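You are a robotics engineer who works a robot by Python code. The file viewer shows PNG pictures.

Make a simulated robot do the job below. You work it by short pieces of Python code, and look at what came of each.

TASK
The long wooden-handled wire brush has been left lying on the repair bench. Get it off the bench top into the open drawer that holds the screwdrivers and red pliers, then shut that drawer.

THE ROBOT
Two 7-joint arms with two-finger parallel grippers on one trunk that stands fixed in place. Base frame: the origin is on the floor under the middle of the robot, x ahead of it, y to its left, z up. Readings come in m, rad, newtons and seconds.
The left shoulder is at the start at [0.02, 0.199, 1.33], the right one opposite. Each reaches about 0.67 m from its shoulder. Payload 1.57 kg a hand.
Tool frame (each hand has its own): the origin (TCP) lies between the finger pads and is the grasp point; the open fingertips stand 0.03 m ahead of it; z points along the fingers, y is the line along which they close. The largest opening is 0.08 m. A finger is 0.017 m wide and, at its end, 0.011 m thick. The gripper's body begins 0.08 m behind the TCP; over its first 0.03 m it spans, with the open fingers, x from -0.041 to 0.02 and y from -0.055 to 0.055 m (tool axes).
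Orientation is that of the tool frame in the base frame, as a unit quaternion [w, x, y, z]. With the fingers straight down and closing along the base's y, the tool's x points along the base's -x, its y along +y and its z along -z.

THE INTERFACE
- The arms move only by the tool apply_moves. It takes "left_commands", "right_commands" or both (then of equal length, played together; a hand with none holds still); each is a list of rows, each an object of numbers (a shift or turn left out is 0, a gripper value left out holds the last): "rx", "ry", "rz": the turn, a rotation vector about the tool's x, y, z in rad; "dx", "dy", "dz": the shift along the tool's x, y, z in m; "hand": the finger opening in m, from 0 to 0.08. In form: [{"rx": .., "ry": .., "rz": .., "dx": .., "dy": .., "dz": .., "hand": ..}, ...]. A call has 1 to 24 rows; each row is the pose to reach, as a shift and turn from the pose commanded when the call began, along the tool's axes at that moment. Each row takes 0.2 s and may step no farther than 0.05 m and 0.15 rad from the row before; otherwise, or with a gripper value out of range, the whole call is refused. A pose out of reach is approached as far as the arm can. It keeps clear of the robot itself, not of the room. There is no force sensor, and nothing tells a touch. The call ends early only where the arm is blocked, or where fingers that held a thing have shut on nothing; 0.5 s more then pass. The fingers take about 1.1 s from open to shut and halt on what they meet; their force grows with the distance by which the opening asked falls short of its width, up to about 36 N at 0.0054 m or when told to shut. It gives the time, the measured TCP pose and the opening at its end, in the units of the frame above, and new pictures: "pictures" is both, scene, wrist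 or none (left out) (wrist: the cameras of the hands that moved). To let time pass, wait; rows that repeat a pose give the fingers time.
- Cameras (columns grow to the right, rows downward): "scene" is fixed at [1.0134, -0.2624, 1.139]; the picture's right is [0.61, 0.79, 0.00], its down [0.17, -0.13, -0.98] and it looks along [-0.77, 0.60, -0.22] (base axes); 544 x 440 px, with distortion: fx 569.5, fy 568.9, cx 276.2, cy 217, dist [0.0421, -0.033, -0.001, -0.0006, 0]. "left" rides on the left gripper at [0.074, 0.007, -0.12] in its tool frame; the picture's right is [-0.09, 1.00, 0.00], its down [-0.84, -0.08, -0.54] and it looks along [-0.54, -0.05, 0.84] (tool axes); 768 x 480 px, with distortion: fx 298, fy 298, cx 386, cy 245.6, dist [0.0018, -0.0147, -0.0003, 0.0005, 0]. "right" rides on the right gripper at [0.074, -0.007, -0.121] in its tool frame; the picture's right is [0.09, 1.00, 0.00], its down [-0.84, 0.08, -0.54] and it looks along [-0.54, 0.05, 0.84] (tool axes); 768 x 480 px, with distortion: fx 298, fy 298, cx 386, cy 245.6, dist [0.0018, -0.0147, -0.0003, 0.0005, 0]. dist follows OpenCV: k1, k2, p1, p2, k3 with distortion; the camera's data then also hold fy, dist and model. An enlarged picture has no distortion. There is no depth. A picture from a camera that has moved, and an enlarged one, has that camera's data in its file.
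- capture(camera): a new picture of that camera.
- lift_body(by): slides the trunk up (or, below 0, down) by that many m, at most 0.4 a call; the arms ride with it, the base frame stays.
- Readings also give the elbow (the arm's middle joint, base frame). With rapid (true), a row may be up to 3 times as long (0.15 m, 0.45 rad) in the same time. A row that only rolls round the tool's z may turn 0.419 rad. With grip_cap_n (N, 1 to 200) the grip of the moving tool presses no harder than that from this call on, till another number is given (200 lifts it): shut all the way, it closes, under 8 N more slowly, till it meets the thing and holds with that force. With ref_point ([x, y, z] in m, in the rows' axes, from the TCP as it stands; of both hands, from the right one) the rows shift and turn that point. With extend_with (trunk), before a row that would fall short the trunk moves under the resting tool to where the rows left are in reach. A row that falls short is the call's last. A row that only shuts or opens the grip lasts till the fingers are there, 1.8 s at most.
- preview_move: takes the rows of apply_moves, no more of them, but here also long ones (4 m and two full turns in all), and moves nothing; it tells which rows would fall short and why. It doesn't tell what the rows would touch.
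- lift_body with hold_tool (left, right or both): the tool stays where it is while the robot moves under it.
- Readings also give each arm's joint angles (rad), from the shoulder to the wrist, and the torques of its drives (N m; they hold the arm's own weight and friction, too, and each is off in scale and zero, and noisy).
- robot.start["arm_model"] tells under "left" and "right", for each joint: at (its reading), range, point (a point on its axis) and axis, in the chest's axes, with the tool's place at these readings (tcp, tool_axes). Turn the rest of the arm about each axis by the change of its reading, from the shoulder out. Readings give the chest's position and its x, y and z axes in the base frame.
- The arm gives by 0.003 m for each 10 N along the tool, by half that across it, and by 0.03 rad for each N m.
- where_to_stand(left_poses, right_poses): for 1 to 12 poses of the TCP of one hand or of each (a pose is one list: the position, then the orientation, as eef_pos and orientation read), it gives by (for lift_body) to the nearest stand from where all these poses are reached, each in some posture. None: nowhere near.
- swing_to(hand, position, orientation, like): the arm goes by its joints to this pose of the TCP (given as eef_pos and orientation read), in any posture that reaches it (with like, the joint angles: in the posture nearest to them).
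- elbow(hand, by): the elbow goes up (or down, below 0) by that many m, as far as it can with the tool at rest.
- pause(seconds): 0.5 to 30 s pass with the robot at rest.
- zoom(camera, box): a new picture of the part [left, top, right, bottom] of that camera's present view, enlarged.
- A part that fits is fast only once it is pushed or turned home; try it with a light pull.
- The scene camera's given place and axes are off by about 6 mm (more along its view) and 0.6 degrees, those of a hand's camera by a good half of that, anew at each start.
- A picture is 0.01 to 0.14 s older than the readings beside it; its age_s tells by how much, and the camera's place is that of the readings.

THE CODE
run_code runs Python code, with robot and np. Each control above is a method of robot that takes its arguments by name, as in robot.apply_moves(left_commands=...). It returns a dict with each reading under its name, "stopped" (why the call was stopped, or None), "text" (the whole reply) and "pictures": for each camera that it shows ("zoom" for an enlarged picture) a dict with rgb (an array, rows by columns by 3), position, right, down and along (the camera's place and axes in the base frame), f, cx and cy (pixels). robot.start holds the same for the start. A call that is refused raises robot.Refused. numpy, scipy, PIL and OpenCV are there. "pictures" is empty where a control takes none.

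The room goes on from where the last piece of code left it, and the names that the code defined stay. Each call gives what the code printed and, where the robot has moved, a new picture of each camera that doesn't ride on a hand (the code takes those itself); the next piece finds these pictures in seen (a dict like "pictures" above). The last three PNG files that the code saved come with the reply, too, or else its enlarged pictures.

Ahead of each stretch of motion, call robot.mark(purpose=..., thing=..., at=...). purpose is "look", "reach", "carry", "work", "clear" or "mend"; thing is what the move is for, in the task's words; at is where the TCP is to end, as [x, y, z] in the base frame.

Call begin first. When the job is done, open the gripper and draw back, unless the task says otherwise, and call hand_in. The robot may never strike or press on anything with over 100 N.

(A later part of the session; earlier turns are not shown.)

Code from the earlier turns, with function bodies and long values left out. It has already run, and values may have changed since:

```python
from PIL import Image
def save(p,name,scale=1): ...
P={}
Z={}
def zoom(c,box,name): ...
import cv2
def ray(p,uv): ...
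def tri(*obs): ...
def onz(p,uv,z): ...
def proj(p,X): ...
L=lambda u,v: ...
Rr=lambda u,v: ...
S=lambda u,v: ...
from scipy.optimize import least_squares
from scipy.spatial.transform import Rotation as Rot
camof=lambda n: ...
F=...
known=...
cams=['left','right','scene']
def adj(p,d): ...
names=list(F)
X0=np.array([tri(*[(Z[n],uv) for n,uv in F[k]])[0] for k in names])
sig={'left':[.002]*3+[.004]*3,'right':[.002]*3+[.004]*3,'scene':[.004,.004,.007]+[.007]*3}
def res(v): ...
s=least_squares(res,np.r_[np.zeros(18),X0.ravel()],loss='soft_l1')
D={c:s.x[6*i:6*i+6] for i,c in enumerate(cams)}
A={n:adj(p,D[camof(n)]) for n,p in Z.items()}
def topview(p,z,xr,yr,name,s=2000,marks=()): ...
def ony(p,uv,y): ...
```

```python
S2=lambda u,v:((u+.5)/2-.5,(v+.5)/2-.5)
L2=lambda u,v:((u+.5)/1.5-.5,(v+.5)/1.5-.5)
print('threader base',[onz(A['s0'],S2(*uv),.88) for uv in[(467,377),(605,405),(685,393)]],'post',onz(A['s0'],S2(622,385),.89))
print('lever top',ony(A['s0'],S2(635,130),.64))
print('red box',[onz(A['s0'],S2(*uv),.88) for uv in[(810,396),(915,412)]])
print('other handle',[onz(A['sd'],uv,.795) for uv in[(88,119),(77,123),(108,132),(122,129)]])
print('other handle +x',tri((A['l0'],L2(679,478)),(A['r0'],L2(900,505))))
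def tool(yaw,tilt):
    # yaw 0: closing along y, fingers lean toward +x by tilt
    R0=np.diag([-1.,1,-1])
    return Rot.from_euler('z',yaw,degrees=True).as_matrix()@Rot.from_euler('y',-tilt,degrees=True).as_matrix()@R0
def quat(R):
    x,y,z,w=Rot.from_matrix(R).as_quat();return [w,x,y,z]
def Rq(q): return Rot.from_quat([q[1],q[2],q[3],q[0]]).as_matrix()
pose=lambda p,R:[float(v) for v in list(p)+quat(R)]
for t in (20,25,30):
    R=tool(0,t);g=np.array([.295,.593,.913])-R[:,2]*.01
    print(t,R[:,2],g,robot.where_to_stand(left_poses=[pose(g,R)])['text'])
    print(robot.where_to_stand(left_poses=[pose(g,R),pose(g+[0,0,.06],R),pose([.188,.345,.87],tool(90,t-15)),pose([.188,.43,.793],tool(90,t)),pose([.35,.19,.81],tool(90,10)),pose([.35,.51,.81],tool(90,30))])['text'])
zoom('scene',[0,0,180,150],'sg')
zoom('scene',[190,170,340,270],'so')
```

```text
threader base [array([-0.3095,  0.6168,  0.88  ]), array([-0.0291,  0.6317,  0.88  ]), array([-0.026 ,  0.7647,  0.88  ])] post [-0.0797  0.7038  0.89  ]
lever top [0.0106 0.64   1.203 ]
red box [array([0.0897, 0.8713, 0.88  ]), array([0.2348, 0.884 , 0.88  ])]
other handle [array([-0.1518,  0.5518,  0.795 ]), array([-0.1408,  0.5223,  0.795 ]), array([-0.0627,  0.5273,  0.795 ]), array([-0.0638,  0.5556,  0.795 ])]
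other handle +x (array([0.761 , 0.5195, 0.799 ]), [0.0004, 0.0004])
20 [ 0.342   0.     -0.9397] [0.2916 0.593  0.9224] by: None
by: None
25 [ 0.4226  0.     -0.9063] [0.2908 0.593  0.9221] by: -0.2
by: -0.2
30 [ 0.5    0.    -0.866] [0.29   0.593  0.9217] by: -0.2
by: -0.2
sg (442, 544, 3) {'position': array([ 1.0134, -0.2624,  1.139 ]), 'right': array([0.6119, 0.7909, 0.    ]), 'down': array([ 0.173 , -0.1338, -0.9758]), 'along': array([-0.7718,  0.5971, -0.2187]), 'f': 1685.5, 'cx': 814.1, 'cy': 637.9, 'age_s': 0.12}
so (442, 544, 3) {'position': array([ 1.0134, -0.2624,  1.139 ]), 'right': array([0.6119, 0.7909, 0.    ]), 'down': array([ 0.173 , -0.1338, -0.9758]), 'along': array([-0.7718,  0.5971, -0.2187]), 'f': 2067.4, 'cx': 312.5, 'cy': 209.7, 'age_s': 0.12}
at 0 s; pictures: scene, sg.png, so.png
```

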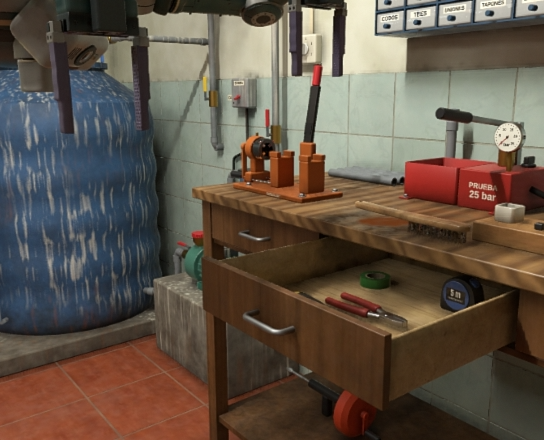

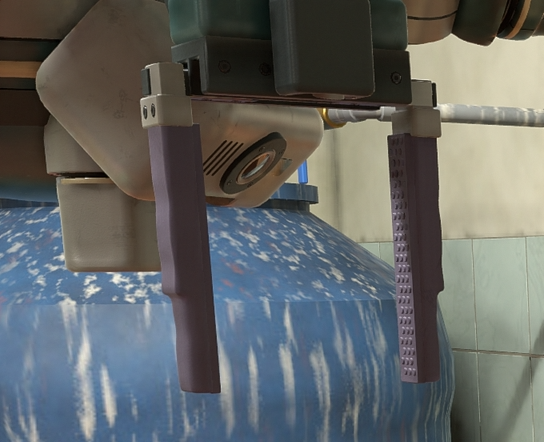

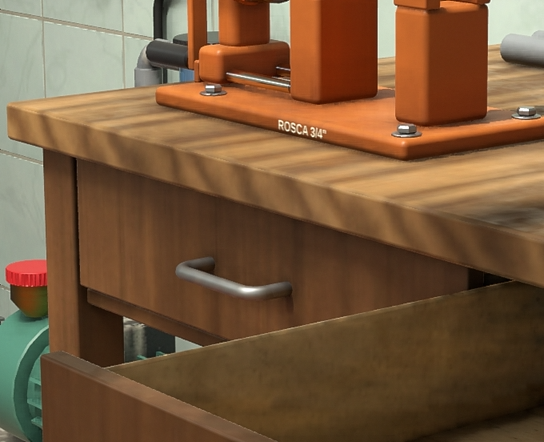

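```python
from scipy.interpolate import PchipInterpolator
cmd={'p':np.array(robot.start['left_eef_pos']),'R':tool(0,0)}
def rows_from(poses):
    rows=[]
    for p,R,h in poses:
        d=cmd['R'].T@(np.array(p)-cmd['p']);rv=Rot.from_matrix(cmd['R'].T@R).as_rotvec()
        r=dict(dx=d[0],dy=d[1],dz=d[2],rx=rv[0],ry=rv[1],rz=rv[2])
        if h is not None:r['hand']=h
        rows.append({k:float(v) for k,v in r.items()})
    return rows
def show(r):
    for k in['stopped','t','left_eef_pos','left_orientation','left_finger_gap','left_joint angles','left_joint torques','left_elbow','right_eef_pos','chest position']:print(k,r.get(k))
    print('err',np.array(r['left_eef_pos'])-cmd['p'],Rot.from_matrix(Rq(r['left_orientation'])@cmd['R'].T).as_rotvec())
def go(poses,**kw):
    r=robot.apply_moves(left_commands=rows_from(poses),**kw)
    cmd['p'],cmd['R']=np.array(poses[-1][0]),poses[-1][1]
    show(r)
    if r['stopped']:print(r['text'])
    return r
def spline(keys,ts):
    # keys: [x,y,z,yaw,tilt]; ts: row numbers; starts and ends at rest
    from scipy.interpolate import CubicHermiteSpline
    keys=np.array(keys,float);d=PchipInterpolator(ts,keys).derivative()(ts);d[0]=0;d[-1]=0
    return CubicHermiteSpline(ts,keys,d)(np.arange(1,ts[-1]+1))
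Rg=tool(0,25);G=np.array([.296,.593,.913])-Rg[:,2]*.010
pre=G-Rg[:,2]*.06
robot.mark(purpose='reach',thing='wire brush',at=[float(v) for v in G])
r=robot.lift_body(by=-0.2);cmd['p']=cmd['p']+[0,0,-.2];show(r)
p0=cmd['p']
K=spline([[*p0,0,0],[*pre,0,25]],[0,8])
poses=[(k[:3],tool(k[3],k[4]),0.052) for k in K]
pv=robot.preview_move(left_commands=rows_from(poses+[(G,Rg,None)]));print(pv['text'])
```

```text
stopped None
t 3.1
left_eef_pos [0.2754, 0.4029, 0.9981]
left_orientation [0.0, 0.0, 1.0, 0.0]
left_finger_gap 0.08
left_joint angles [0.853, 1.398, -0.433, 1.749, 1.529, -2.011, 0.276]
left_joint torques [4.7, 5.34, 3.52, 0.53, -0.04, 0.11, 0.0]
left_elbow [0.074, 0.4297, 1.1155]
right_eef_pos [0.3486, 0.0009, 0.9281]
chest position [-0.0007, 0.0005, 1.1317]
err [ 0.0004  0.0004 -0.0016] [0. 0. 0.]
every row is in reach
at 3 s; pictures: scene
```

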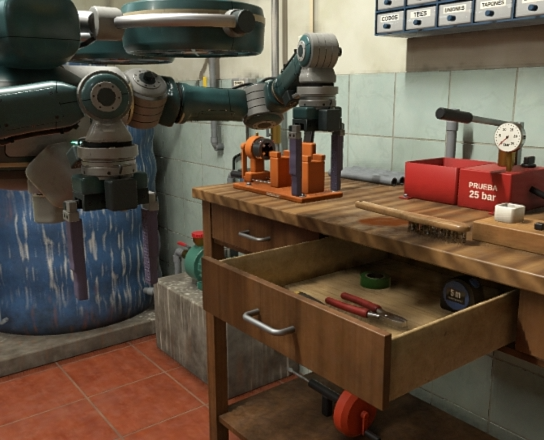

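```python
c1=robot.capture(camera='left')['pictures']['left'];save(c1,'c1.png',1.5)
r=go(poses,pictures='wrist');c2=r['pictures']['left'];save(c2,'c2.png',1.5)
zoom('scene',[260,40,500,260],'sx')
```

```text
stopped None
t 5.0
left_eef_pos [0.2653, 0.5942, 0.9775]
left_orientation [0.216, 0.001, 0.976, -0.001]
left_finger_gap 0.0519
left_joint angles [0.833, 1.724, -0.848, 1.021, 1.943, -1.276, -0.698]
left_joint torques [2.83, 7.53, 3.55, -0.06, 0.15, 0.4, 0.03]
left_elbow [0.0193, 0.4384, 1.1529]
right_eef_pos [0.3487, 0.0008, 0.9276]
chest position [-0.0001, -0.0002, 1.1307]
err [-0.0011  0.0012  0.0011] [-0.0015  0.0007 -0.0024]
sx (442, 544, 3) {'position': array([ 1.0134, -0.2624,  1.139 ]), 'right': array([0.6119, 0.7909, 0.    ]), 'down': array([ 0.173 , -0.1338, -0.9758]), 'along': array([-0.7718,  0.5971, -0.2187]), 'f': 1146.5, 'cx': 64.1, 'cy': 354.9, 'age_s': 0.117}
at 5 s; pictures: scene, c1.png, c2.png, sx.png
```

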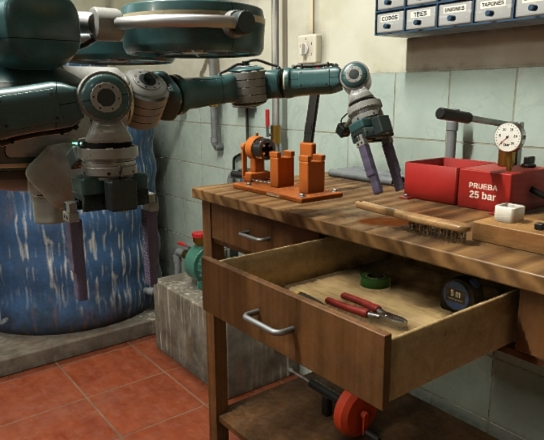

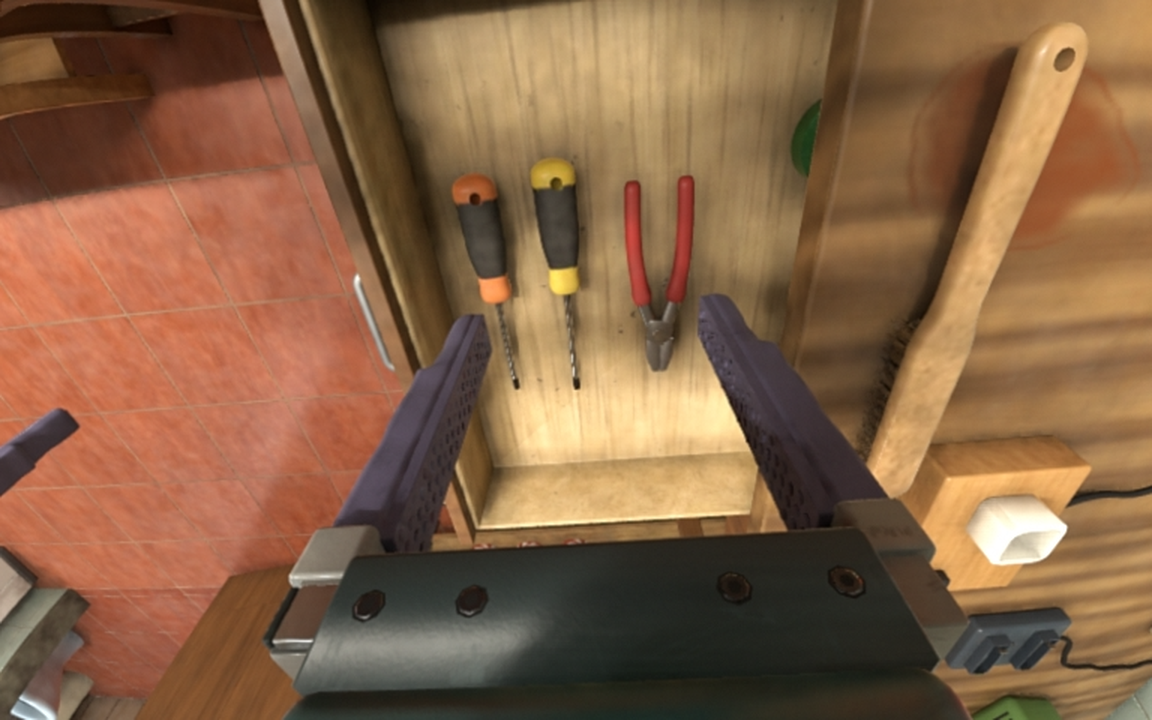

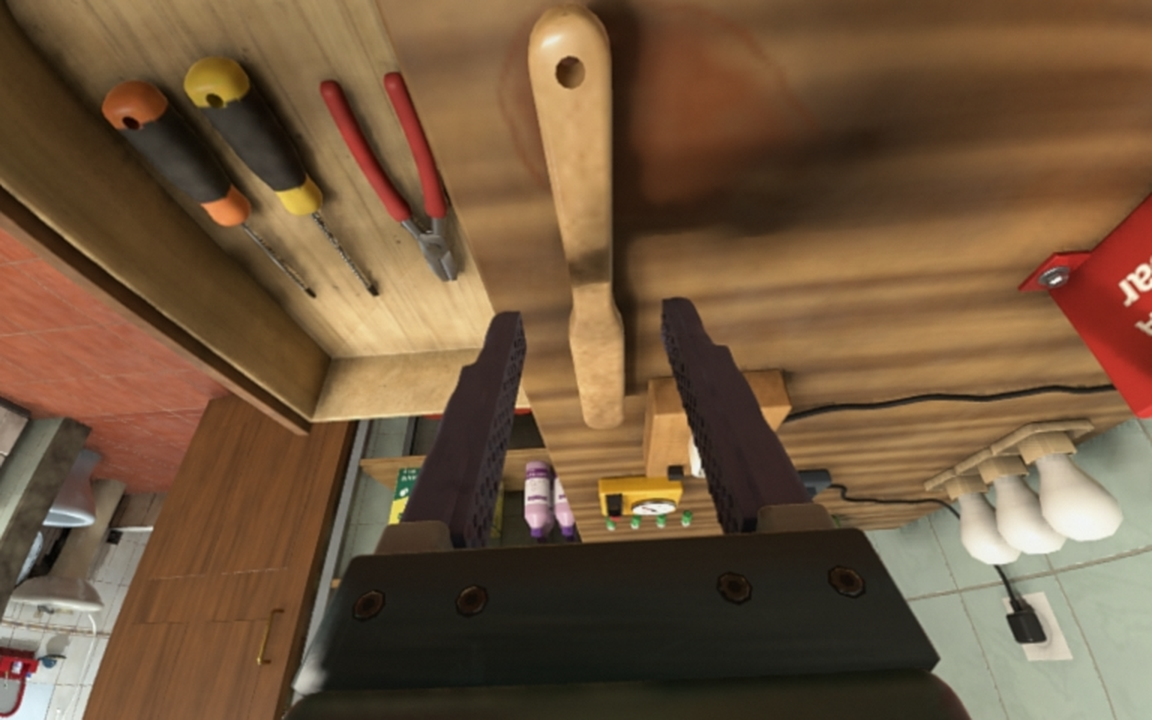

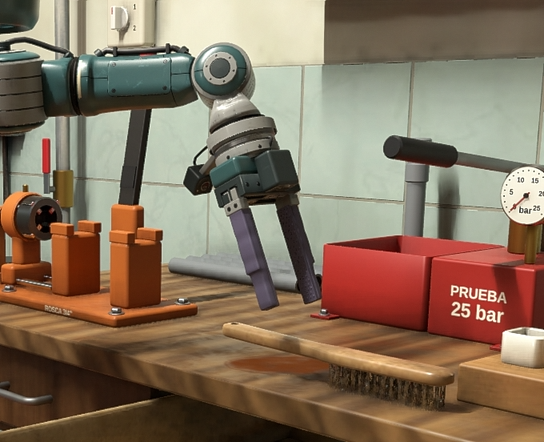

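```python
for nm,f in(('raw',lambda p:p),('adj',lambda p:adj(p,D['left']))):
    a1,a2=f(c1),f(c2)
    print(nm,'hole',tri((a1,L2(1064,60)),(a2,L2(570,72))))
    print(' head end',tri((a1,L2(888,493)),(a2,L2(604,428))))
    print(' floor corner',tri((a1,L2(494,468)),(a2,L2(331,358))))
    print(' yhole',tri((a1,L2(556,183)),(a2,L2(214,101))))
    print(' ytip',tri((a1,L2(577,389)),(a2,L2(376,294))))
    print(' neck',onz(a2,L2(571,285),.914),onz(a2,L2(612,282),.914))
    Rm=Rq(r['left_orientation']);pm=np.array(r['left_eef_pos'])
    print(' tips',(proj(a2,[pm+Rm@[.0085,s*.026,.03] for s in(-1,1)])+.5)*1.5)
sx=adj(Z['sx'],D['scene'])
print(proj(sx,[pm+Rm@[0,s*.0315,.03] for s in(-1,1)]),proj(sx,[[.296,.593,.913],[.2025,.594,.9216]]))
```

```text
raw hole (array([0.2087, 0.599 , 0.9152]), [0.0009, 0.0009])
 head end (array([0.4545, 0.5993, 0.9119]), [0.0024, 0.0024])
 floor corner (array([0.5664, 0.2797, 0.748 ]), [0.0009, 0.0009])
 yhole (array([0.2616, 0.3903, 0.7808]), [0.0012, 0.0012])
 ytip (array([0.4621, 0.3858, 0.7507]), [0.0009, 0.0009])
 neck [0.2981 0.5909 0.914 ] [0.2984 0.6095 0.914 ]
 tips [[504.042  305.1344]
 [647.3353 293.4005]]
adj hole (array([0.2042, 0.5969, 0.9176]), [0.0001, 0.0001])
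 head end (array([0.4516, 0.5963, 0.9135]), [0.0014, 0.0014])
 floor corner (array([0.5631, 0.2743, 0.7487]), [0.0004, 0.0004])
 yhole (array([0.2568, 0.3866, 0.7818]), [0.0002, 0.0002])
 ytip (array([0.4585, 0.3814, 0.7514]), [0.0003, 0.0003])
 neck [0.2948 0.5879 0.914 ] [0.2952 0.6068 0.914 ]
 tips [[514.668  309.6706]
 [653.3161 298.1984]]
[[270.2463 308.7086]
 [313.5482 301.7688]] [[304.2992 345.6943]
 [234.9071 322.8753]]
at 5 s; pictures: none, as the robot has not moved
```

```python
B=np.array([.295,.594,.911]);G=B-Rg[:,2]*.010
K=spline([[*cmd['p'],0,25],[*G,0,25]],[0,4])
r=go([(k[:3],tool(k[3],k[4]),None) for k in K]+[(G,Rg,0.0)],pictures='wrist')
c3=r['pictures']['left'];save(c3,'c3.png',1.5);rg=r
zoom('scene',[340,150,500,270],'sx')
```

```text
stopped None
t 7.0
left_eef_pos [0.2893, 0.5945, 0.9201]
left_orientation [0.216, -0.001, 0.976, 0.0]
left_finger_gap 0.0188
left_joint angles [0.789, 1.574, -0.908, 0.908, 1.937, -1.147, -0.745]
left_joint torques [3.68, 7.3, 3.46, -0.55, 0.18, 0.28, -0.01]
left_elbow [0.0432, 0.4368, 1.1284]
right_eef_pos [0.3483, 0.0017, 0.9284]
chest position [-0.0001, -0.0002, 1.1307]
err [-0.0015  0.0005  0.    ] [-0.0004  0.0007  0.002 ]
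sx (442, 544, 3) {'position': array([ 1.0134, -0.2624,  1.139 ]), 'right': array([0.6119, 0.7909, 0.    ]), 'down': array([ 0.173 , -0.1338, -0.9758]), 'along': array([-0.7718,  0.5971, -0.2187]), 'f': 1949.5, 'cx': -218.3, 'cy': 244.6, 'age_s': 0.102}
at 7 s; pictures: scene, c3.png, sx.png
```

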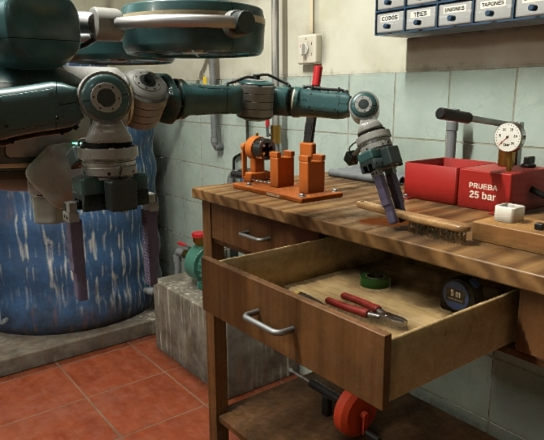

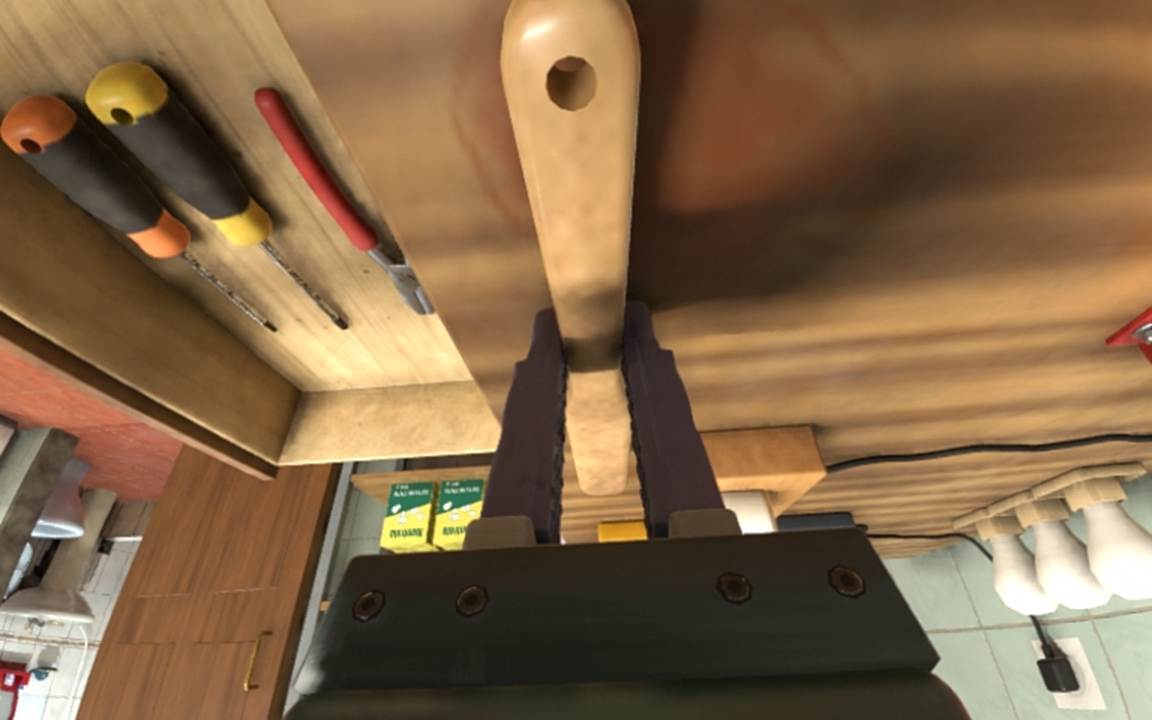

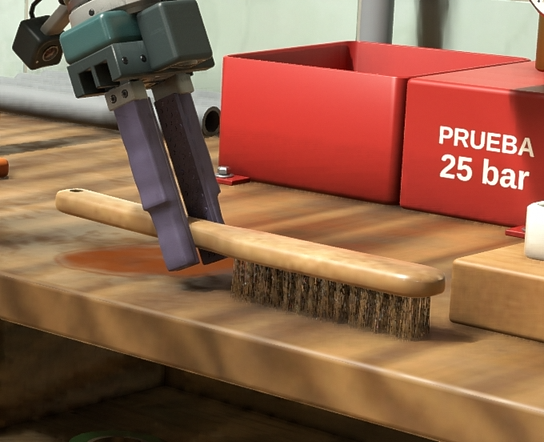

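```python
# brush and hand as point clouds in the tool frame
def boxpts(lo,hi,st=.004):
    g=np.meshgrid(*[np.linspace(a,b,max(2,int((b-a)/st)+1)) for a,b in zip(lo,hi)],indexing='ij');return np.stack([v.ravel() for v in g],1)
bw=np.vstack([boxpts([.19,.581,.903],[.32,.607,.920]),boxpts([.32,.578,.903],[.457,.610,.920]),boxpts([.322,.580,.877],[.448,.608,.903])])
bt=(bw-G)@Rg
def handpts(gap):
    return np.vstack([boxpts([-.0085,-gap/2-.011,0],[.0085,gap/2+.011,.03]),boxpts([-.01,-gap/2-.015,-.08],[.01,gap/2+.015,0]),boxpts([-.041,-.055,-.14],[.025,.055,-.08],.008),boxpts([.05,-.02,-.15],[.105,.035,-.10],.008),boxpts([-.045,-.045,-.25],[.045,.045,-.14],.01)])
obs={'bench':([-.4,.53,.848],[1,1.1,.877]),'rail':([-.4,.55,.833],[1,1.1,.85]),'block':([.438,.63,.87],[.6,.75,.95]),'front':([.125,.254,.73],[.572,.275,.846]),'side':([.127,.27,.74],[.137,.77,.834]),'floor':([.13,.27,.74],[.56,.77,.748]),
'sd':([.243,.305,.748],[.46,.402,.783]),'pl':([.262,.433,.748],[.44,.49,.766]),'tape':([.215,.562,.748],[.28,.627,.77])}
def clear(p,R,pts,ob=None):
    W=p+pts@R.T;o={}
    for k,(lo,hi) in (ob or obs).items():
        o[k]=int(1000*np.linalg.norm(np.maximum(0,np.maximum(np.array(lo)-W,W-np.array(hi))),axis=1).min())
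    return {k:v for k,v in o.items() if v<45}
M=robot.start['arm_model']['left']
def fk(q,ch):
    R=np.eye(3);t=np.zeros(3);pts=[];ax=[]
    for i in range(7):
        a=np.array(M['axis'][i]);p=np.array(M['point'][i]);pts.append(R@p+t+ch);ax.append(R@a)
        Ri=Rot.from_rotvec(a*(q[i]-M['at'][i])).as_matrix();t=t+R@(p-Ri@p);R=R@Ri
    return R@np.array(M['tcp'])+t+ch,R@np.array(M['tool_axes']).T,np.array(pts),np.array(ax)
def ik(q,p,R,ch):
    q=np.array(q,float)
    for _ in range(60):
        x,Rc,pts,ax=fk(q,ch);e=np.r_[p-x,Rot.from_matrix(R@Rc.T).as_rotvec()]
        J=np.vstack([np.cross(ax,x-pts).T,ax.T]);q+=.3*J.T@np.linalg.solve(J@J.T+1e-5*np.eye(6),e)
    return q,pts[3]
keys=[[*G,0,25],[.280,.582,.960,0,25],[.235,.46,.962,38,22],[.198,.362,.915,78,13],[.19,.348,.872,90,10]]
K1=spline(keys,[0,3,9,15,19])
K2=spline([keys[-1],[.189,.385,.855,90,10],[.188,.425,.822,90,19],[.188,.44,.80,90,24.5],[.188,.44,.791,90,25]],[0,3,7,10,13])
for ch in(1.13,):
    q=rg['left_joint angles']
    for k in np.vstack([K1,K2]):
        R=tool(k[3],k[4]);q,el=ik(q,k[:3],R,np.array([0,0,ch]))
        print(k.round(3),q.round(2),el.round(2),clear(k[:3],R,bt),clear(k[:3],R,handpts(.02)))
P1=[(k[:3],tool(k[3],k[4]),None) for k in K1];P2=[(k[:3],tool(k[3],k[4]),None) for k in K2]
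print(robot.preview_move(left_commands=rows_from(P1+P2[::3]))['text'])
```

```text
[ 0.289  0.592  0.93   0.    25.   ] [ 0.8   1.61 -0.9   0.95  1.93 -1.16 -0.71] [0.04 0.44 1.13] {'bench': 10, 'rail': 37, 'block': 21} {'bench': 22}
[ 0.285  0.588  0.949  0.    25.   ] [ 0.81  1.66 -0.88  1.02  1.92 -1.2  -0.67] [0.03 0.44 1.14] {'bench': 29, 'block': 26} {'bench': 41}
[ 0.28   0.582  0.96   0.    25.   ] [ 0.81  1.71 -0.89  1.09  1.94 -1.19 -0.64] [0.02 0.44 1.15] {'bench': 39, 'block': 32} {}
[ 0.274  0.571  0.961  1.913 24.882] [ 0.8   1.8  -0.96  1.24  1.98 -1.11 -0.54] [0.01 0.44 1.16] {'bench': 40, 'block': 37} {}
[ 0.267  0.553  0.961  6.965 24.556] [ 0.79  1.9  -1.01  1.45  1.97 -1.   -0.34] [-0.01  0.43  1.18] {'bench': 39, 'block': 41} {}
[ 0.259  0.53   0.962 14.128 24.062] [ 0.74  2.01 -1.02  1.67  1.89 -0.91 -0.04] [-0.02  0.43  1.2 ] {'bench': 38} {}
[ 0.251  0.505  0.962 22.374 23.444] [ 0.68  2.1  -0.99  1.87  1.78 -0.85  0.3 ] [-0.03  0.42  1.22] {'bench': 37} {}
[ 0.242  0.481  0.962 30.674 22.743] [ 0.62  2.16 -0.94  2.04  1.66 -0.84  0.65] [-0.03  0.41  1.23] {'bench': 35} {}
[ 0.235  0.46   0.962 38.    22.   ] [ 0.57  2.19 -0.88  2.16  1.57 -0.88  0.94] [-0.03  0.41  1.24] {'bench': 33} {}
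[ 0.228  0.441  0.96  44.913 20.948] [ 0.53  2.2  -0.82  2.25  1.52 -0.94  1.19] [-0.03  0.4   1.25] {'bench': 28} {}
[ 0.221  0.421  0.954 52.351 19.435] [ 0.48  2.17 -0.75  2.33  1.49 -1.02  1.43] [-0.02  0.41  1.25] {'bench': 18} {}
[ 0.214  0.402  0.945 59.845 17.671] [ 0.43  2.13 -0.68  2.38  1.47 -1.1   1.66] [-0.01  0.41  1.24] {'bench': 5, 'rail': 34} {}
[ 0.207  0.384  0.935 66.929 15.87 ] [ 0.38  2.07 -0.62  2.42  1.46 -1.16  1.86] [0.   0.42 1.23] {'bench': 2, 'rail': 29} {}
[ 0.202  0.371  0.925 73.137 14.242] [ 0.33  2.01 -0.58  2.45  1.44 -1.22  2.02] [0.01 0.42 1.22] {'bench': 1, 'rail': 34} {}
[ 0.198  0.362  0.915 78.    13.   ] [ 0.3   1.97 -0.56  2.45  1.43 -1.25  2.14] [0.02 0.43 1.21] {'bench': 6, 'rail': 32} {}
[ 0.195  0.357  0.903 82.145 11.981] [ 0.26  1.92 -0.57  2.45  1.39 -1.26  2.24] [0.02 0.43 1.2 ] {'bench': 10, 'rail': 33} {}
[ 0.193  0.352  0.889 86.018 11.011] [ 0.23  1.87 -0.58  2.44  1.35 -1.26  2.33] [0.03 0.43 1.19] {'bench': 15, 'rail': 35, 'front': 43, 'side': 43} {'side': 41}
[ 0.191  0.349  0.877 88.882 10.285] [ 0.21  1.83 -0.6   2.43  1.31 -1.26  2.39] [0.03 0.43 1.18] {'bench': 23, 'rail': 39, 'front': 31, 'side': 39} {'side': 34}
[ 0.19   0.348  0.872 90.    10.   ] [ 0.2   1.81 -0.6   2.43  1.29 -1.26  2.41] [0.03 0.43 1.18] {'bench': 28, 'rail': 41, 'front': 26, 'side': 37, 'floor': 41} {'side': 32}
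[ 0.19   0.355  0.869 90.    10.   ] [ 0.2   1.84 -0.64  2.41  1.29 -1.22  2.39] [0.03 0.43 1.18] {'bench': 26, 'rail': 35, 'front': 25, 'side': 36, 'floor': 38} {'side': 32}
[ 0.189  0.37   0.862 90.    10.   ] [ 0.2   1.87 -0.69  2.36  1.29 -1.14  2.33] [0.03 0.43 1.19] {'bench': 27, 'rail': 23, 'front': 23, 'side': 36, 'floor': 32} {'side': 31}
[ 0.189  0.385  0.855 90.    10.   ] [ 0.19  1.89 -0.74  2.3   1.29 -1.07  2.28] [0.03 0.43 1.19] {'bench': 30, 'rail': 21, 'front': 20, 'side': 35, 'floor': 24, 'tape': 34} {'side': 31}
[ 0.189  0.396  0.848 90.    11.029] [ 0.17  1.88 -0.77  2.27  1.25 -1.05  2.26] [0.03 0.43 1.19] {'bench': 32, 'rail': 23, 'front': 21, 'side': 35, 'floor': 19, 'tape': 24} {'side': 29}
[ 0.188  0.407  0.839 90.    13.495] [ 0.15  1.85 -0.78  2.24  1.18 -1.06  2.29] [0.03 0.43 1.18] {'bench': 33, 'rail': 22, 'front': 30, 'side': 35, 'floor': 17, 'tape': 15} {'side': 26, 'sd': 42}
[ 0.188  0.417  0.83  90.    16.463] [ 0.13  1.81 -0.78  2.22  1.09 -1.1   2.33] [0.03 0.44 1.17] {'bench': 34, 'rail': 22, 'front': 39, 'side': 35, 'floor': 16, 'tape': 12} {'side': 26, 'sd': 40}
[ 0.188  0.425  0.822 90.    19.   ] [ 0.1   1.77 -0.78  2.2   1.01 -1.13  2.36] [0.04 0.44 1.16] {'bench': 36, 'rail': 24, 'side': 34, 'floor': 14, 'tape': 12} {'front': 40, 'side': 25, 'floor': 42, 'sd': 42}
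[ 0.188  0.432  0.814 90.    21.252] [ 0.09  1.73 -0.79  2.18  0.94 -1.17  2.38] [0.04 0.44 1.15] {'bench': 40, 'rail': 26, 'side': 34, 'floor': 12, 'sd': 44, 'tape': 12} {'front': 32, 'side': 25, 'floor': 34}
[ 0.188  0.438  0.806 90.    23.385] [ 0.07  1.68 -0.79  2.16  0.88 -1.2   2.4 ] [0.04 0.44 1.14] {'bench': 44, 'rail': 30, 'side': 34, 'floor': 10, 'sd': 42, 'tape': 12} {'front': 28, 'side': 25, 'floor': 26, 'sd': 44}
[ 0.188  0.44   0.8   90.    24.5  ] [ 0.06  1.65 -0.79  2.14  0.84 -1.22  2.41] [0.04 0.44 1.13] {'rail': 34, 'side': 34, 'floor': 7, 'sd': 42, 'tape': 12} {'front': 26, 'side': 20, 'floor': 21, 'sd': 43}
[ 0.188  0.44   0.796 90.    24.765] [ 0.06  1.63 -0.79  2.13  0.82 -1.23  2.41] [0.04 0.44 1.13] {'rail': 37, 'side': 34, 'floor': 4, 'sd': 41, 'tape': 12} {'front': 23, 'side': 18, 'floor': 16, 'sd': 42}
[ 0.188  0.44   0.792 90.    24.938] [ 0.06  1.61 -0.8   2.12  0.81 -1.23  2.41] [0.04 0.44 1.12] {'rail': 40, 'side': 34, 'floor': 1, 'sd': 41, 'tape': 12} {'front': 22, 'side': 16, 'floor': 13, 'sd': 41}
[ 0.188  0.44   0.791 90.    25.   ] [ 0.06  1.61 -0.8   2.12  0.8  -1.24  2.41] [0.04 0.44 1.12] {'rail': 42, 'side': 34, 'floor': 0, 'sd': 41, 'tape': 11} {'front': 21, 'side': 16, 'floor': 12, 'sd': 40}
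every row is in reach
at 7 s; pictures: scene
```

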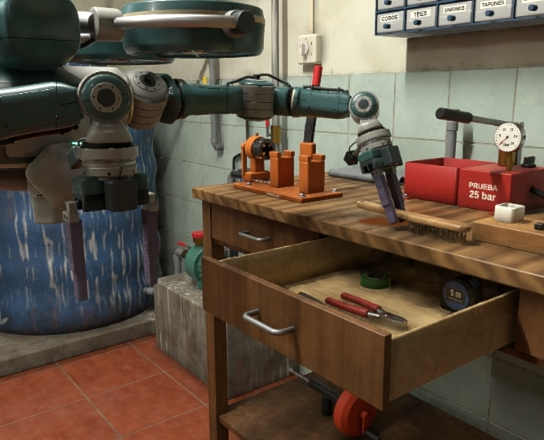

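```python
keys=[[*G,0,25],[.282,.578,.962,0,25],[.25,.44,.965,25,22],[.215,.355,.935,60,14]]
K1=spline(keys,[0,3,8,14])
K2=spline([keys[-1],[.191,.349,.877,86,10],[.187,.385,.857,90,10.5],[.186,.422,.824,90,19],[.186,.433,.80,90,24.5]],[0,6,10,14,18])
q=rg['left_joint angles']
for k in np.vstack([K1,K2]):
    R=tool(k[3],k[4]);q,el=ik(q,k[:3],R,np.array([0,0,1.13]))
    print(k.round(3),q[[3,5,6]].round(2),clear(k[:3],R,bt),clear(k[:3],R,handpts(.02)))
P1=[(k[:3],tool(k[3],k[4]),None) for k in K1];P2=[(k[:3],tool(k[3],k[4]),None) for k in K2]
def steps(Ps):
    a=[(cmd['p'],cmd['R'],0)]+Ps
    return max(np.linalg.norm(x[0]-y[0]) for x,y in zip(a,a[1:])),max(Rot.from_matrix(x[1].T@y[1]).magnitude() for x,y in zip(a,a[1:]))
print(steps(P1+P2))
print(robot.preview_move(left_commands=rows_from(P1+P2[1::2]))['text'])
```

```text
[ 0.289  0.592  0.931  0.    25.   ] [ 0.96 -1.16 -0.71] {'bench': 10, 'rail': 37, 'block': 22} {'bench': 22}
[ 0.286  0.586  0.951  0.    25.   ] [ 1.03 -1.2  -0.66] {'bench': 30, 'block': 28} {'bench': 42}
[ 0.282  0.578  0.962  0.    25.   ] [ 1.12 -1.19 -0.61] {'bench': 41, 'block': 36} {}
[ 0.277  0.561  0.963  1.74  24.819] [ 1.3  -1.1  -0.49] {'bench': 42} {}
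[ 0.271  0.532  0.964  6.221 24.337] [ 1.56 -0.99 -0.25] {'bench': 42} {}
[ 0.264  0.498  0.965 12.332 23.645] [ 1.81 -0.91  0.08] {'bench': 40} {}
[ 0.257  0.465  0.965 18.962 22.836] [ 2.02 -0.88  0.42] {'bench': 38} {}
[ 0.25   0.44   0.965 25.    22.   ] [ 2.16 -0.9   0.71] {'bench': 38} {}
[ 0.243  0.421  0.963 31.323 20.839] [ 2.26 -0.96  0.96] {'bench': 35} {}
[ 0.235  0.401  0.957 38.849 19.199] [ 2.34 -1.04  1.22] {'bench': 31} {}
[ 0.228  0.383  0.95  46.529 17.386] [ 2.4  -1.13  1.46] {'bench': 29} {}
[ 0.221  0.369  0.943 53.314 15.71 ] [ 2.44 -1.21  1.65] {'bench': 31} {}
[ 0.217  0.359  0.937 58.154 14.479] [ 2.46 -1.27  1.78] {'bench': 29} {}
[ 0.215  0.355  0.935 60.    14.   ] [ 2.46 -1.29  1.83] {'bench': 30} {}
[ 0.213  0.355  0.932 61.709 13.704] [ 2.46 -1.29  1.86] {'bench': 27} {}
[ 0.209  0.353  0.923 66.047 12.963] [ 2.46 -1.3   1.95] {'bench': 23} {}
[ 0.204  0.352  0.911 71.83  12.   ] [ 2.46 -1.3   2.06] {'bench': 19, 'rail': 43} {}
[ 0.199  0.351  0.898 77.873 11.037] [ 2.45 -1.29  2.17] {'bench': 18, 'rail': 39} {}
[ 0.194  0.349  0.886 82.991 10.296] [ 2.44 -1.27  2.27] {'bench': 19, 'rail': 39, 'front': 40} {'side': 41}
[ 0.191  0.349  0.877 86.    10.   ] [ 2.44 -1.26  2.33] {'bench': 24, 'rail': 39, 'front': 31, 'side': 41} {'side': 34}
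[ 0.19   0.353  0.871 87.502 10.034] [ 2.42 -1.24  2.35] {'bench': 25, 'rail': 36, 'front': 27, 'side': 39, 'floor': 41} {'side': 32}
[ 0.188  0.362  0.867 88.78  10.132] [ 2.39 -1.2   2.34] {'bench': 24, 'rail': 28, 'front': 25, 'side': 36, 'floor': 36} {'side': 30}
[ 0.188  0.374  0.862 89.668 10.289] [ 2.36 -1.14  2.31] {'bench': 25, 'rail': 19, 'front': 24, 'side': 34, 'floor': 32} {'side': 29}
[ 0.187  0.385  0.857 90.    10.5  ] [ 2.32 -1.1   2.28] {'bench': 27, 'rail': 18, 'front': 21, 'side': 33, 'floor': 27, 'tape': 37} {'side': 28}
[ 0.187  0.395  0.85  90.    11.648] [ 2.29 -1.08  2.28] {'bench': 29, 'rail': 19, 'front': 20, 'side': 33, 'floor': 23, 'tape': 27} {'side': 28}
[ 0.186  0.406  0.841 90.    14.033] [ 2.26 -1.09  2.3 ] {'bench': 30, 'rail': 19, 'front': 28, 'side': 33, 'floor': 20, 'tape': 17} {'side': 24, 'sd': 44}
[ 0.186  0.416  0.832 90.    16.777] [ 2.24 -1.12  2.33] {'bench': 32, 'rail': 20, 'front': 38, 'side': 33, 'floor': 18, 'tape': 14} {'side': 24, 'sd': 42}
[ 0.186  0.422  0.824 90.    19.   ] [ 2.23 -1.15  2.36] {'bench': 35, 'rail': 22, 'front': 44, 'side': 32, 'floor': 16, 'tape': 14} {'front': 41, 'side': 23, 'floor': 44, 'sd': 43}
[ 0.186  0.426  0.816 90.    20.799] [ 2.21 -1.18  2.39] {'bench': 39, 'rail': 25, 'side': 32, 'floor': 13, 'tape': 14} {'front': 31, 'side': 23, 'floor': 37, 'sd': 44}
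[ 0.186  0.43   0.809 90.    22.585] [ 2.19 -1.22  2.41] {'bench': 43, 'rail': 29, 'side': 32, 'floor': 10, 'tape': 14} {'front': 24, 'side': 23, 'floor': 29, 'sd': 42}
[ 0.186  0.432  0.802 90.    23.954] [ 2.18 -1.24  2.42] {'rail': 32, 'side': 32, 'floor': 8, 'sd': 44, 'tape': 14} {'front': 21, 'side': 22, 'floor': 23, 'sd': 41}
[ 0.186  0.433  0.8   90.    24.5  ] [ 2.17 -1.25  2.43] {'rail': 34, 'side': 32, 'floor': 7, 'sd': 44, 'tape': 14} {'front': 19, 'side': 19, 'floor': 21, 'sd': 40}
(np.float64(0.03500581280423022), 0.13771392333043103)
every row is in reach
at 7 s; pictures: scene
```

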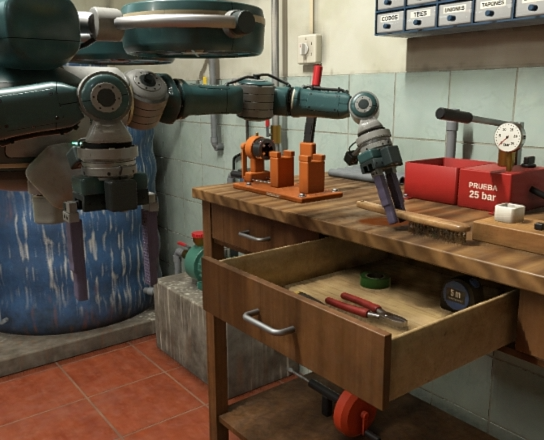

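```python
robot.mark(purpose='carry',thing='wire brush',at=[.186,.433,.791])
r=go(P1,pictures='wrist');c4=r['pictures']['left'];save(c4,'c4.png',1.5)
def overlay(r,box,name='ov.png'):
    p=adj(robot.zoom(camera='scene',box=box)['pictures']['zoom'],D['scene'])
    im=cv2.resize(p['rgb'],None,fx=2,fy=2,interpolation=cv2.INTER_CUBIC)
    W=np.array(r['left_eef_pos'])+((np.array([[.2025,.594,.9216],[.457,.594,.913],[.446,.582,.88],[.325,.582,.88]])-np.array(rg['left_eef_pos']))@Rg)@Rq(r['left_orientation']).T
    for u,v in proj(p,W):cv2.circle(im,(int(2*u),int(2*v)),4,(0,255,255),1)
    Image.fromarray(im).save(name);return p
s4=overlay(r,[200,130,460,330])
```

```text
stopped None
t 10.2
left_eef_pos [0.2141, 0.3549, 0.9323]
left_orientation [0.105, -0.494, 0.861, 0.062]
left_finger_gap 0.0188
left_joint angles [0.916, 1.77, -0.944, 2.461, 1.391, -1.52, 1.789]
left_joint torques [3.05, 3.44, 3.84, -0.58, -0.26, -0.11, -0.02]
left_elbow [0.0074, 0.4375, 1.1578]
right_eef_pos [0.3483, 0.0016, 0.9284]
chest position [-0.001, 0.0003, 1.13]
err [-0.0009 -0.0001 -0.0027] [ 0.0016  0.0026 -0.005 ]
at 10 s; pictures: scene, c4.png, ov.png
```

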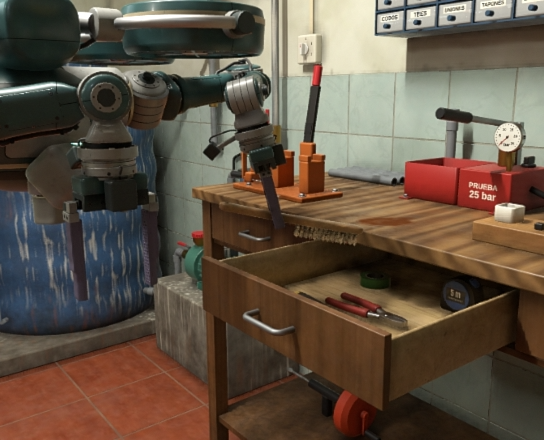

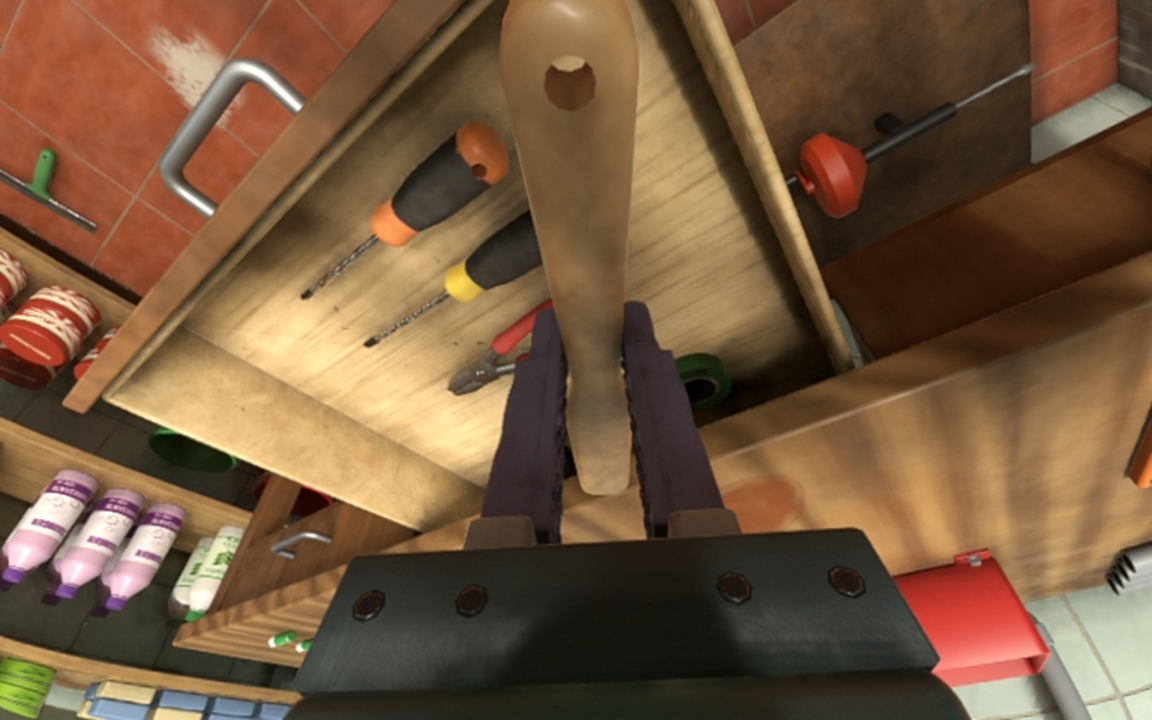

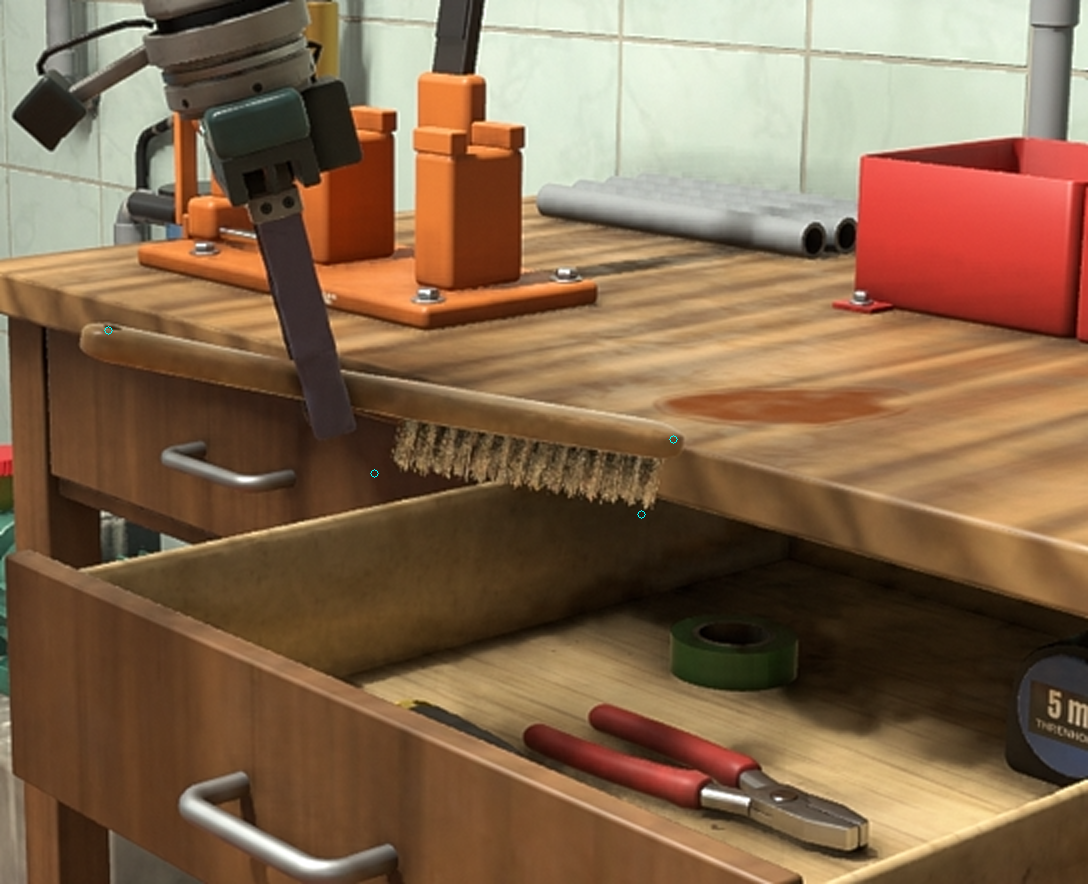

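```python
a1,a2,a3,a4=[adj(c,D['left']) for c in(c1,c2,c3,c4)]
print('edge',[onz(a4,L2(*uv),.877) for uv in[(730,455),(1100,318)]])
print('side inner top',[onz(a4,L2(*uv),.833) for uv in[(676,3),(832,368)]])
print('tape',onz(a4,L2(697,388),.77))
print('ohole',tri((a4,L2(480,171)),(a3,L2(30,146)),(a1,L2(475,199))))
print('floor corner',tri((a4,L2(181,326)),(a3,L2(301,391)),(a1,L2(494,468)),(a2,L2(331,358))))
print('block bottom',tri((a3,L2(812,425)),(a2,L2(783,370)),(a1,L2(1052,437)),(A['l3'],(515,224))))
print('screw',tri((a4,L2(975,560)),(a2,L2(1054,277)),(A['lb'],(713,275))))
print('handle bends',tri((a4,L2(240,72)),(A['r2'],(375,44))),tri((a4,L2(170,172)),(A['r2'],(329,177))))
print('other handle',tri((a4,L2(307,534)),(A['r0'],L2(900,505)),(A['l0'],L2(679,478))))
print('front top edge',[onz(a4,L2(*uv),.845) for uv in[(62,405),(398,0),(84,414),(466,0)]])
```

```text
edge [array([0.2194, 0.5318, 0.877 ]), array([0.027 , 0.5286, 0.877 ])]
side inner top [array([0.1398, 0.3111, 0.833 ]), array([0.1413, 0.5452, 0.833 ])]
tape [0.2435 0.5849 0.77  ]
ohole (array([0.2604, 0.3255, 0.7817]), [0.0021, 0.001, 0.0017])
floor corner (array([0.5579, 0.2764, 0.7518]), [0.0008, 0.0022, 0.0019, 0.0012])
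block bottom (array([0.4443, 0.7339, 0.8785]), [0.001, 0.0029, 0.0016, 0.0014])
screw (array([0.2056, 0.6753, 0.9953]), [0.1096, 0.0104, 0.1035])
handle bends (array([0.3072, 0.2248, 0.797 ]), [0.0001, 0.0001]) (array([0.3907, 0.2259, 0.7914]), [0.0029, 0.0029])
other handle (array([0.7663, 0.5239, 0.7915]), [0.0042, 0.0026, 0.0039])
front top edge [array([0.5666, 0.2546, 0.845 ]), array([0.2146, 0.254 , 0.845 ]), array([0.5658, 0.2673, 0.845 ]), array([0.1967, 0.2672, 0.845 ])]
at 10 s; pictures: none, as the robot has not moved
```

```python
K2=spline([keys[-1],[.191,.349,.879,86,10],[.185,.385,.858,90,10.5],[.183,.422,.826,90,19],[.183,.433,.80,90,25]],[0,6,10,14,18])
P2=[(k[:3],tool(k[3],k[4]),None) for k in K2]
r=go(P2,pictures='wrist');c5=r['pictures']['left'];save(c5,'c5.png',1.5)
s5=overlay(r,[250,200,420,320])
zoom('right',[600,0,768,130],'r5')
```

```text
stopped None
t 14.1
left_eef_pos [0.1831, 0.4315, 0.7978]
left_orientation [-0.154, 0.69, -0.69, -0.155]
left_finger_gap 0.0188
left_joint angles [0.595, 1.62, -1.318, 2.182, 0.792, -1.285, 2.426]
left_joint torques [3.12, 6.02, 3.08, 0.65, -0.4, -0.44, 0.02]
left_elbow [0.0339, 0.4392, 1.1221]
right_eef_pos [0.3483, 0.0016, 0.9284]
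chest position [-0.001, 0.0003, 1.13]
err [ 0.0001 -0.0015 -0.0022] [0.0042 0.0014 0.0003]
r5 (480, 768, 3) {'position': array([ 0.2756, -0.0049,  1.0476]), 'right': array([-0.092 ,  0.9957, -0.0013]), 'down': array([0.836 , 0.0779, 0.5431]), 'along': array([ 0.5409,  0.0489, -0.8397]), 'f': 861.0, 'cx': -560.2, 'cy': 815.0, 'age_s': 0.116}
at 14 s; pictures: scene, c5.png, ov.png, r5.png
```

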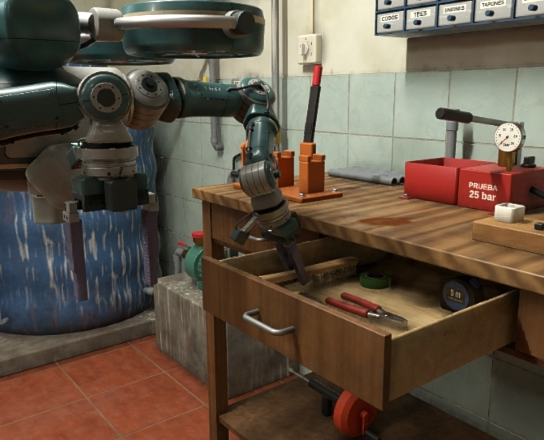

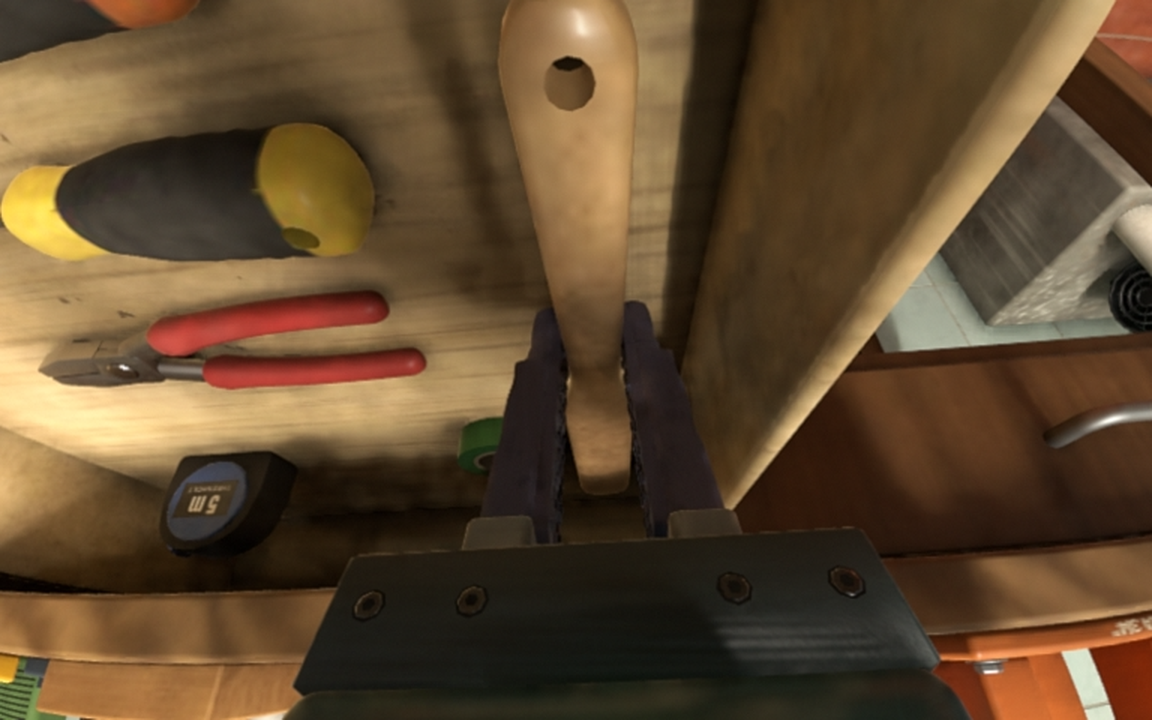

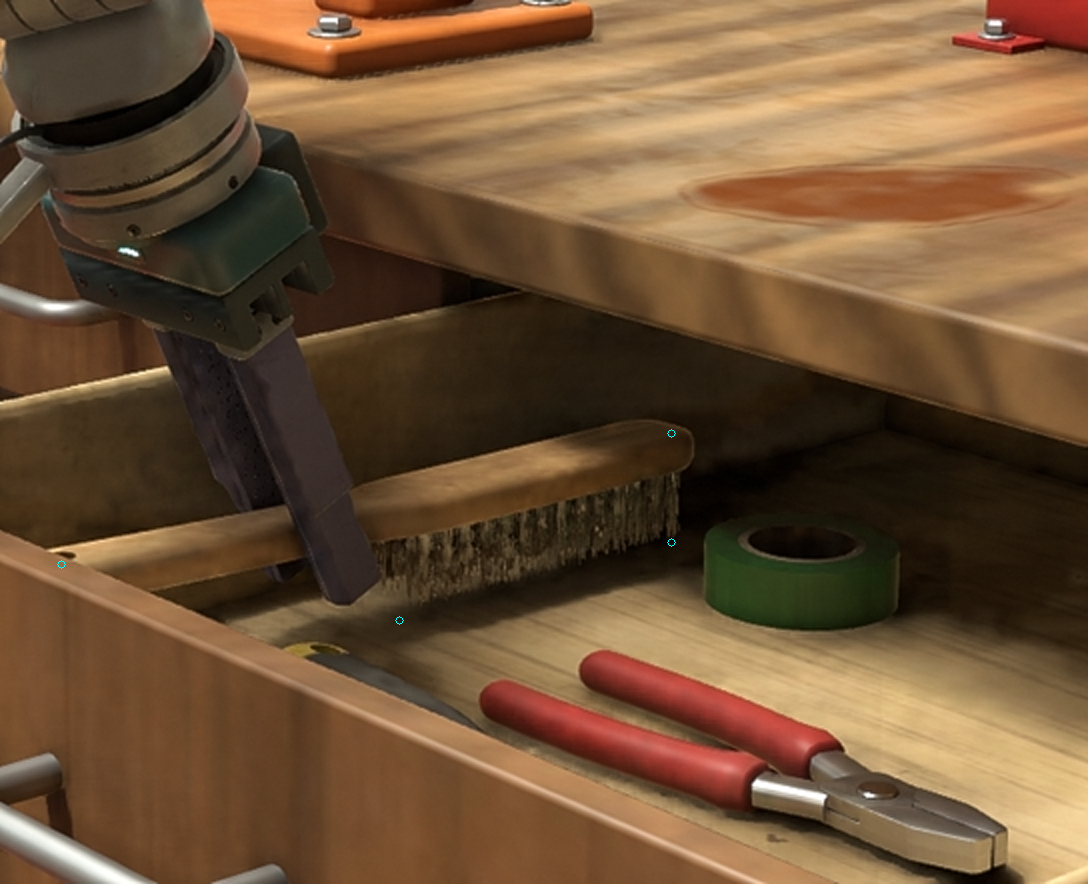

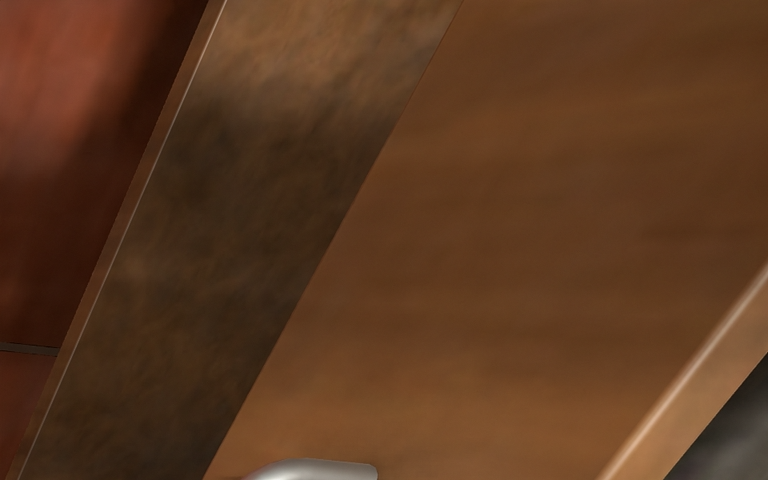

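```python
a5=adj(c5,D['left'])
print('neighbour handle base',tri((a5,L2(1052,438)),(s4,(293/2,477/2))))
print('speck',tri((a5,L2(67,300)),(A['l1'],(479,298)),(s5,(777/2,837/2))))
Rp=tool(90,25);pl=np.array([.183,.433,.7932])
r=go([(np.array([.183,.433,.796]),Rp,None),(pl,Rp,None),(pl,Rp,0.044)],pictures='wrist')
c6=r['pictures']['left'];save(c6,'c6.png',1.5)
s6=overlay(r,[250,200,420,320])
```

```text
neighbour handle base (array([-0.0777,  0.5685,  0.7887]), [0.0001, 0.0001])
speck (array([0.3842, 0.4333, 0.7545]), [0.0093, 0.0085, 0.0023])
stopped None
t 15.3
left_eef_pos [0.182, 0.4334, 0.7917]
left_orientation [-0.154, 0.69, -0.69, -0.155]
left_finger_gap 0.0439
left_joint angles [0.583, 1.604, -1.328, 2.162, 0.775, -1.271, 2.435]
left_joint torques [3.1, 5.33, 2.74, 0.66, -0.25, -0.26, 0.01]
left_elbow [0.0334, 0.4391, 1.1204]
right_eef_pos [0.3483, 0.0017, 0.9283]
chest position [-0.001, 0.0004, 1.13]
err [-0.001   0.0004 -0.0015] [0.0042 0.0014 0.0003]
at 15 s; pictures: scene, c6.png, ov.png
```

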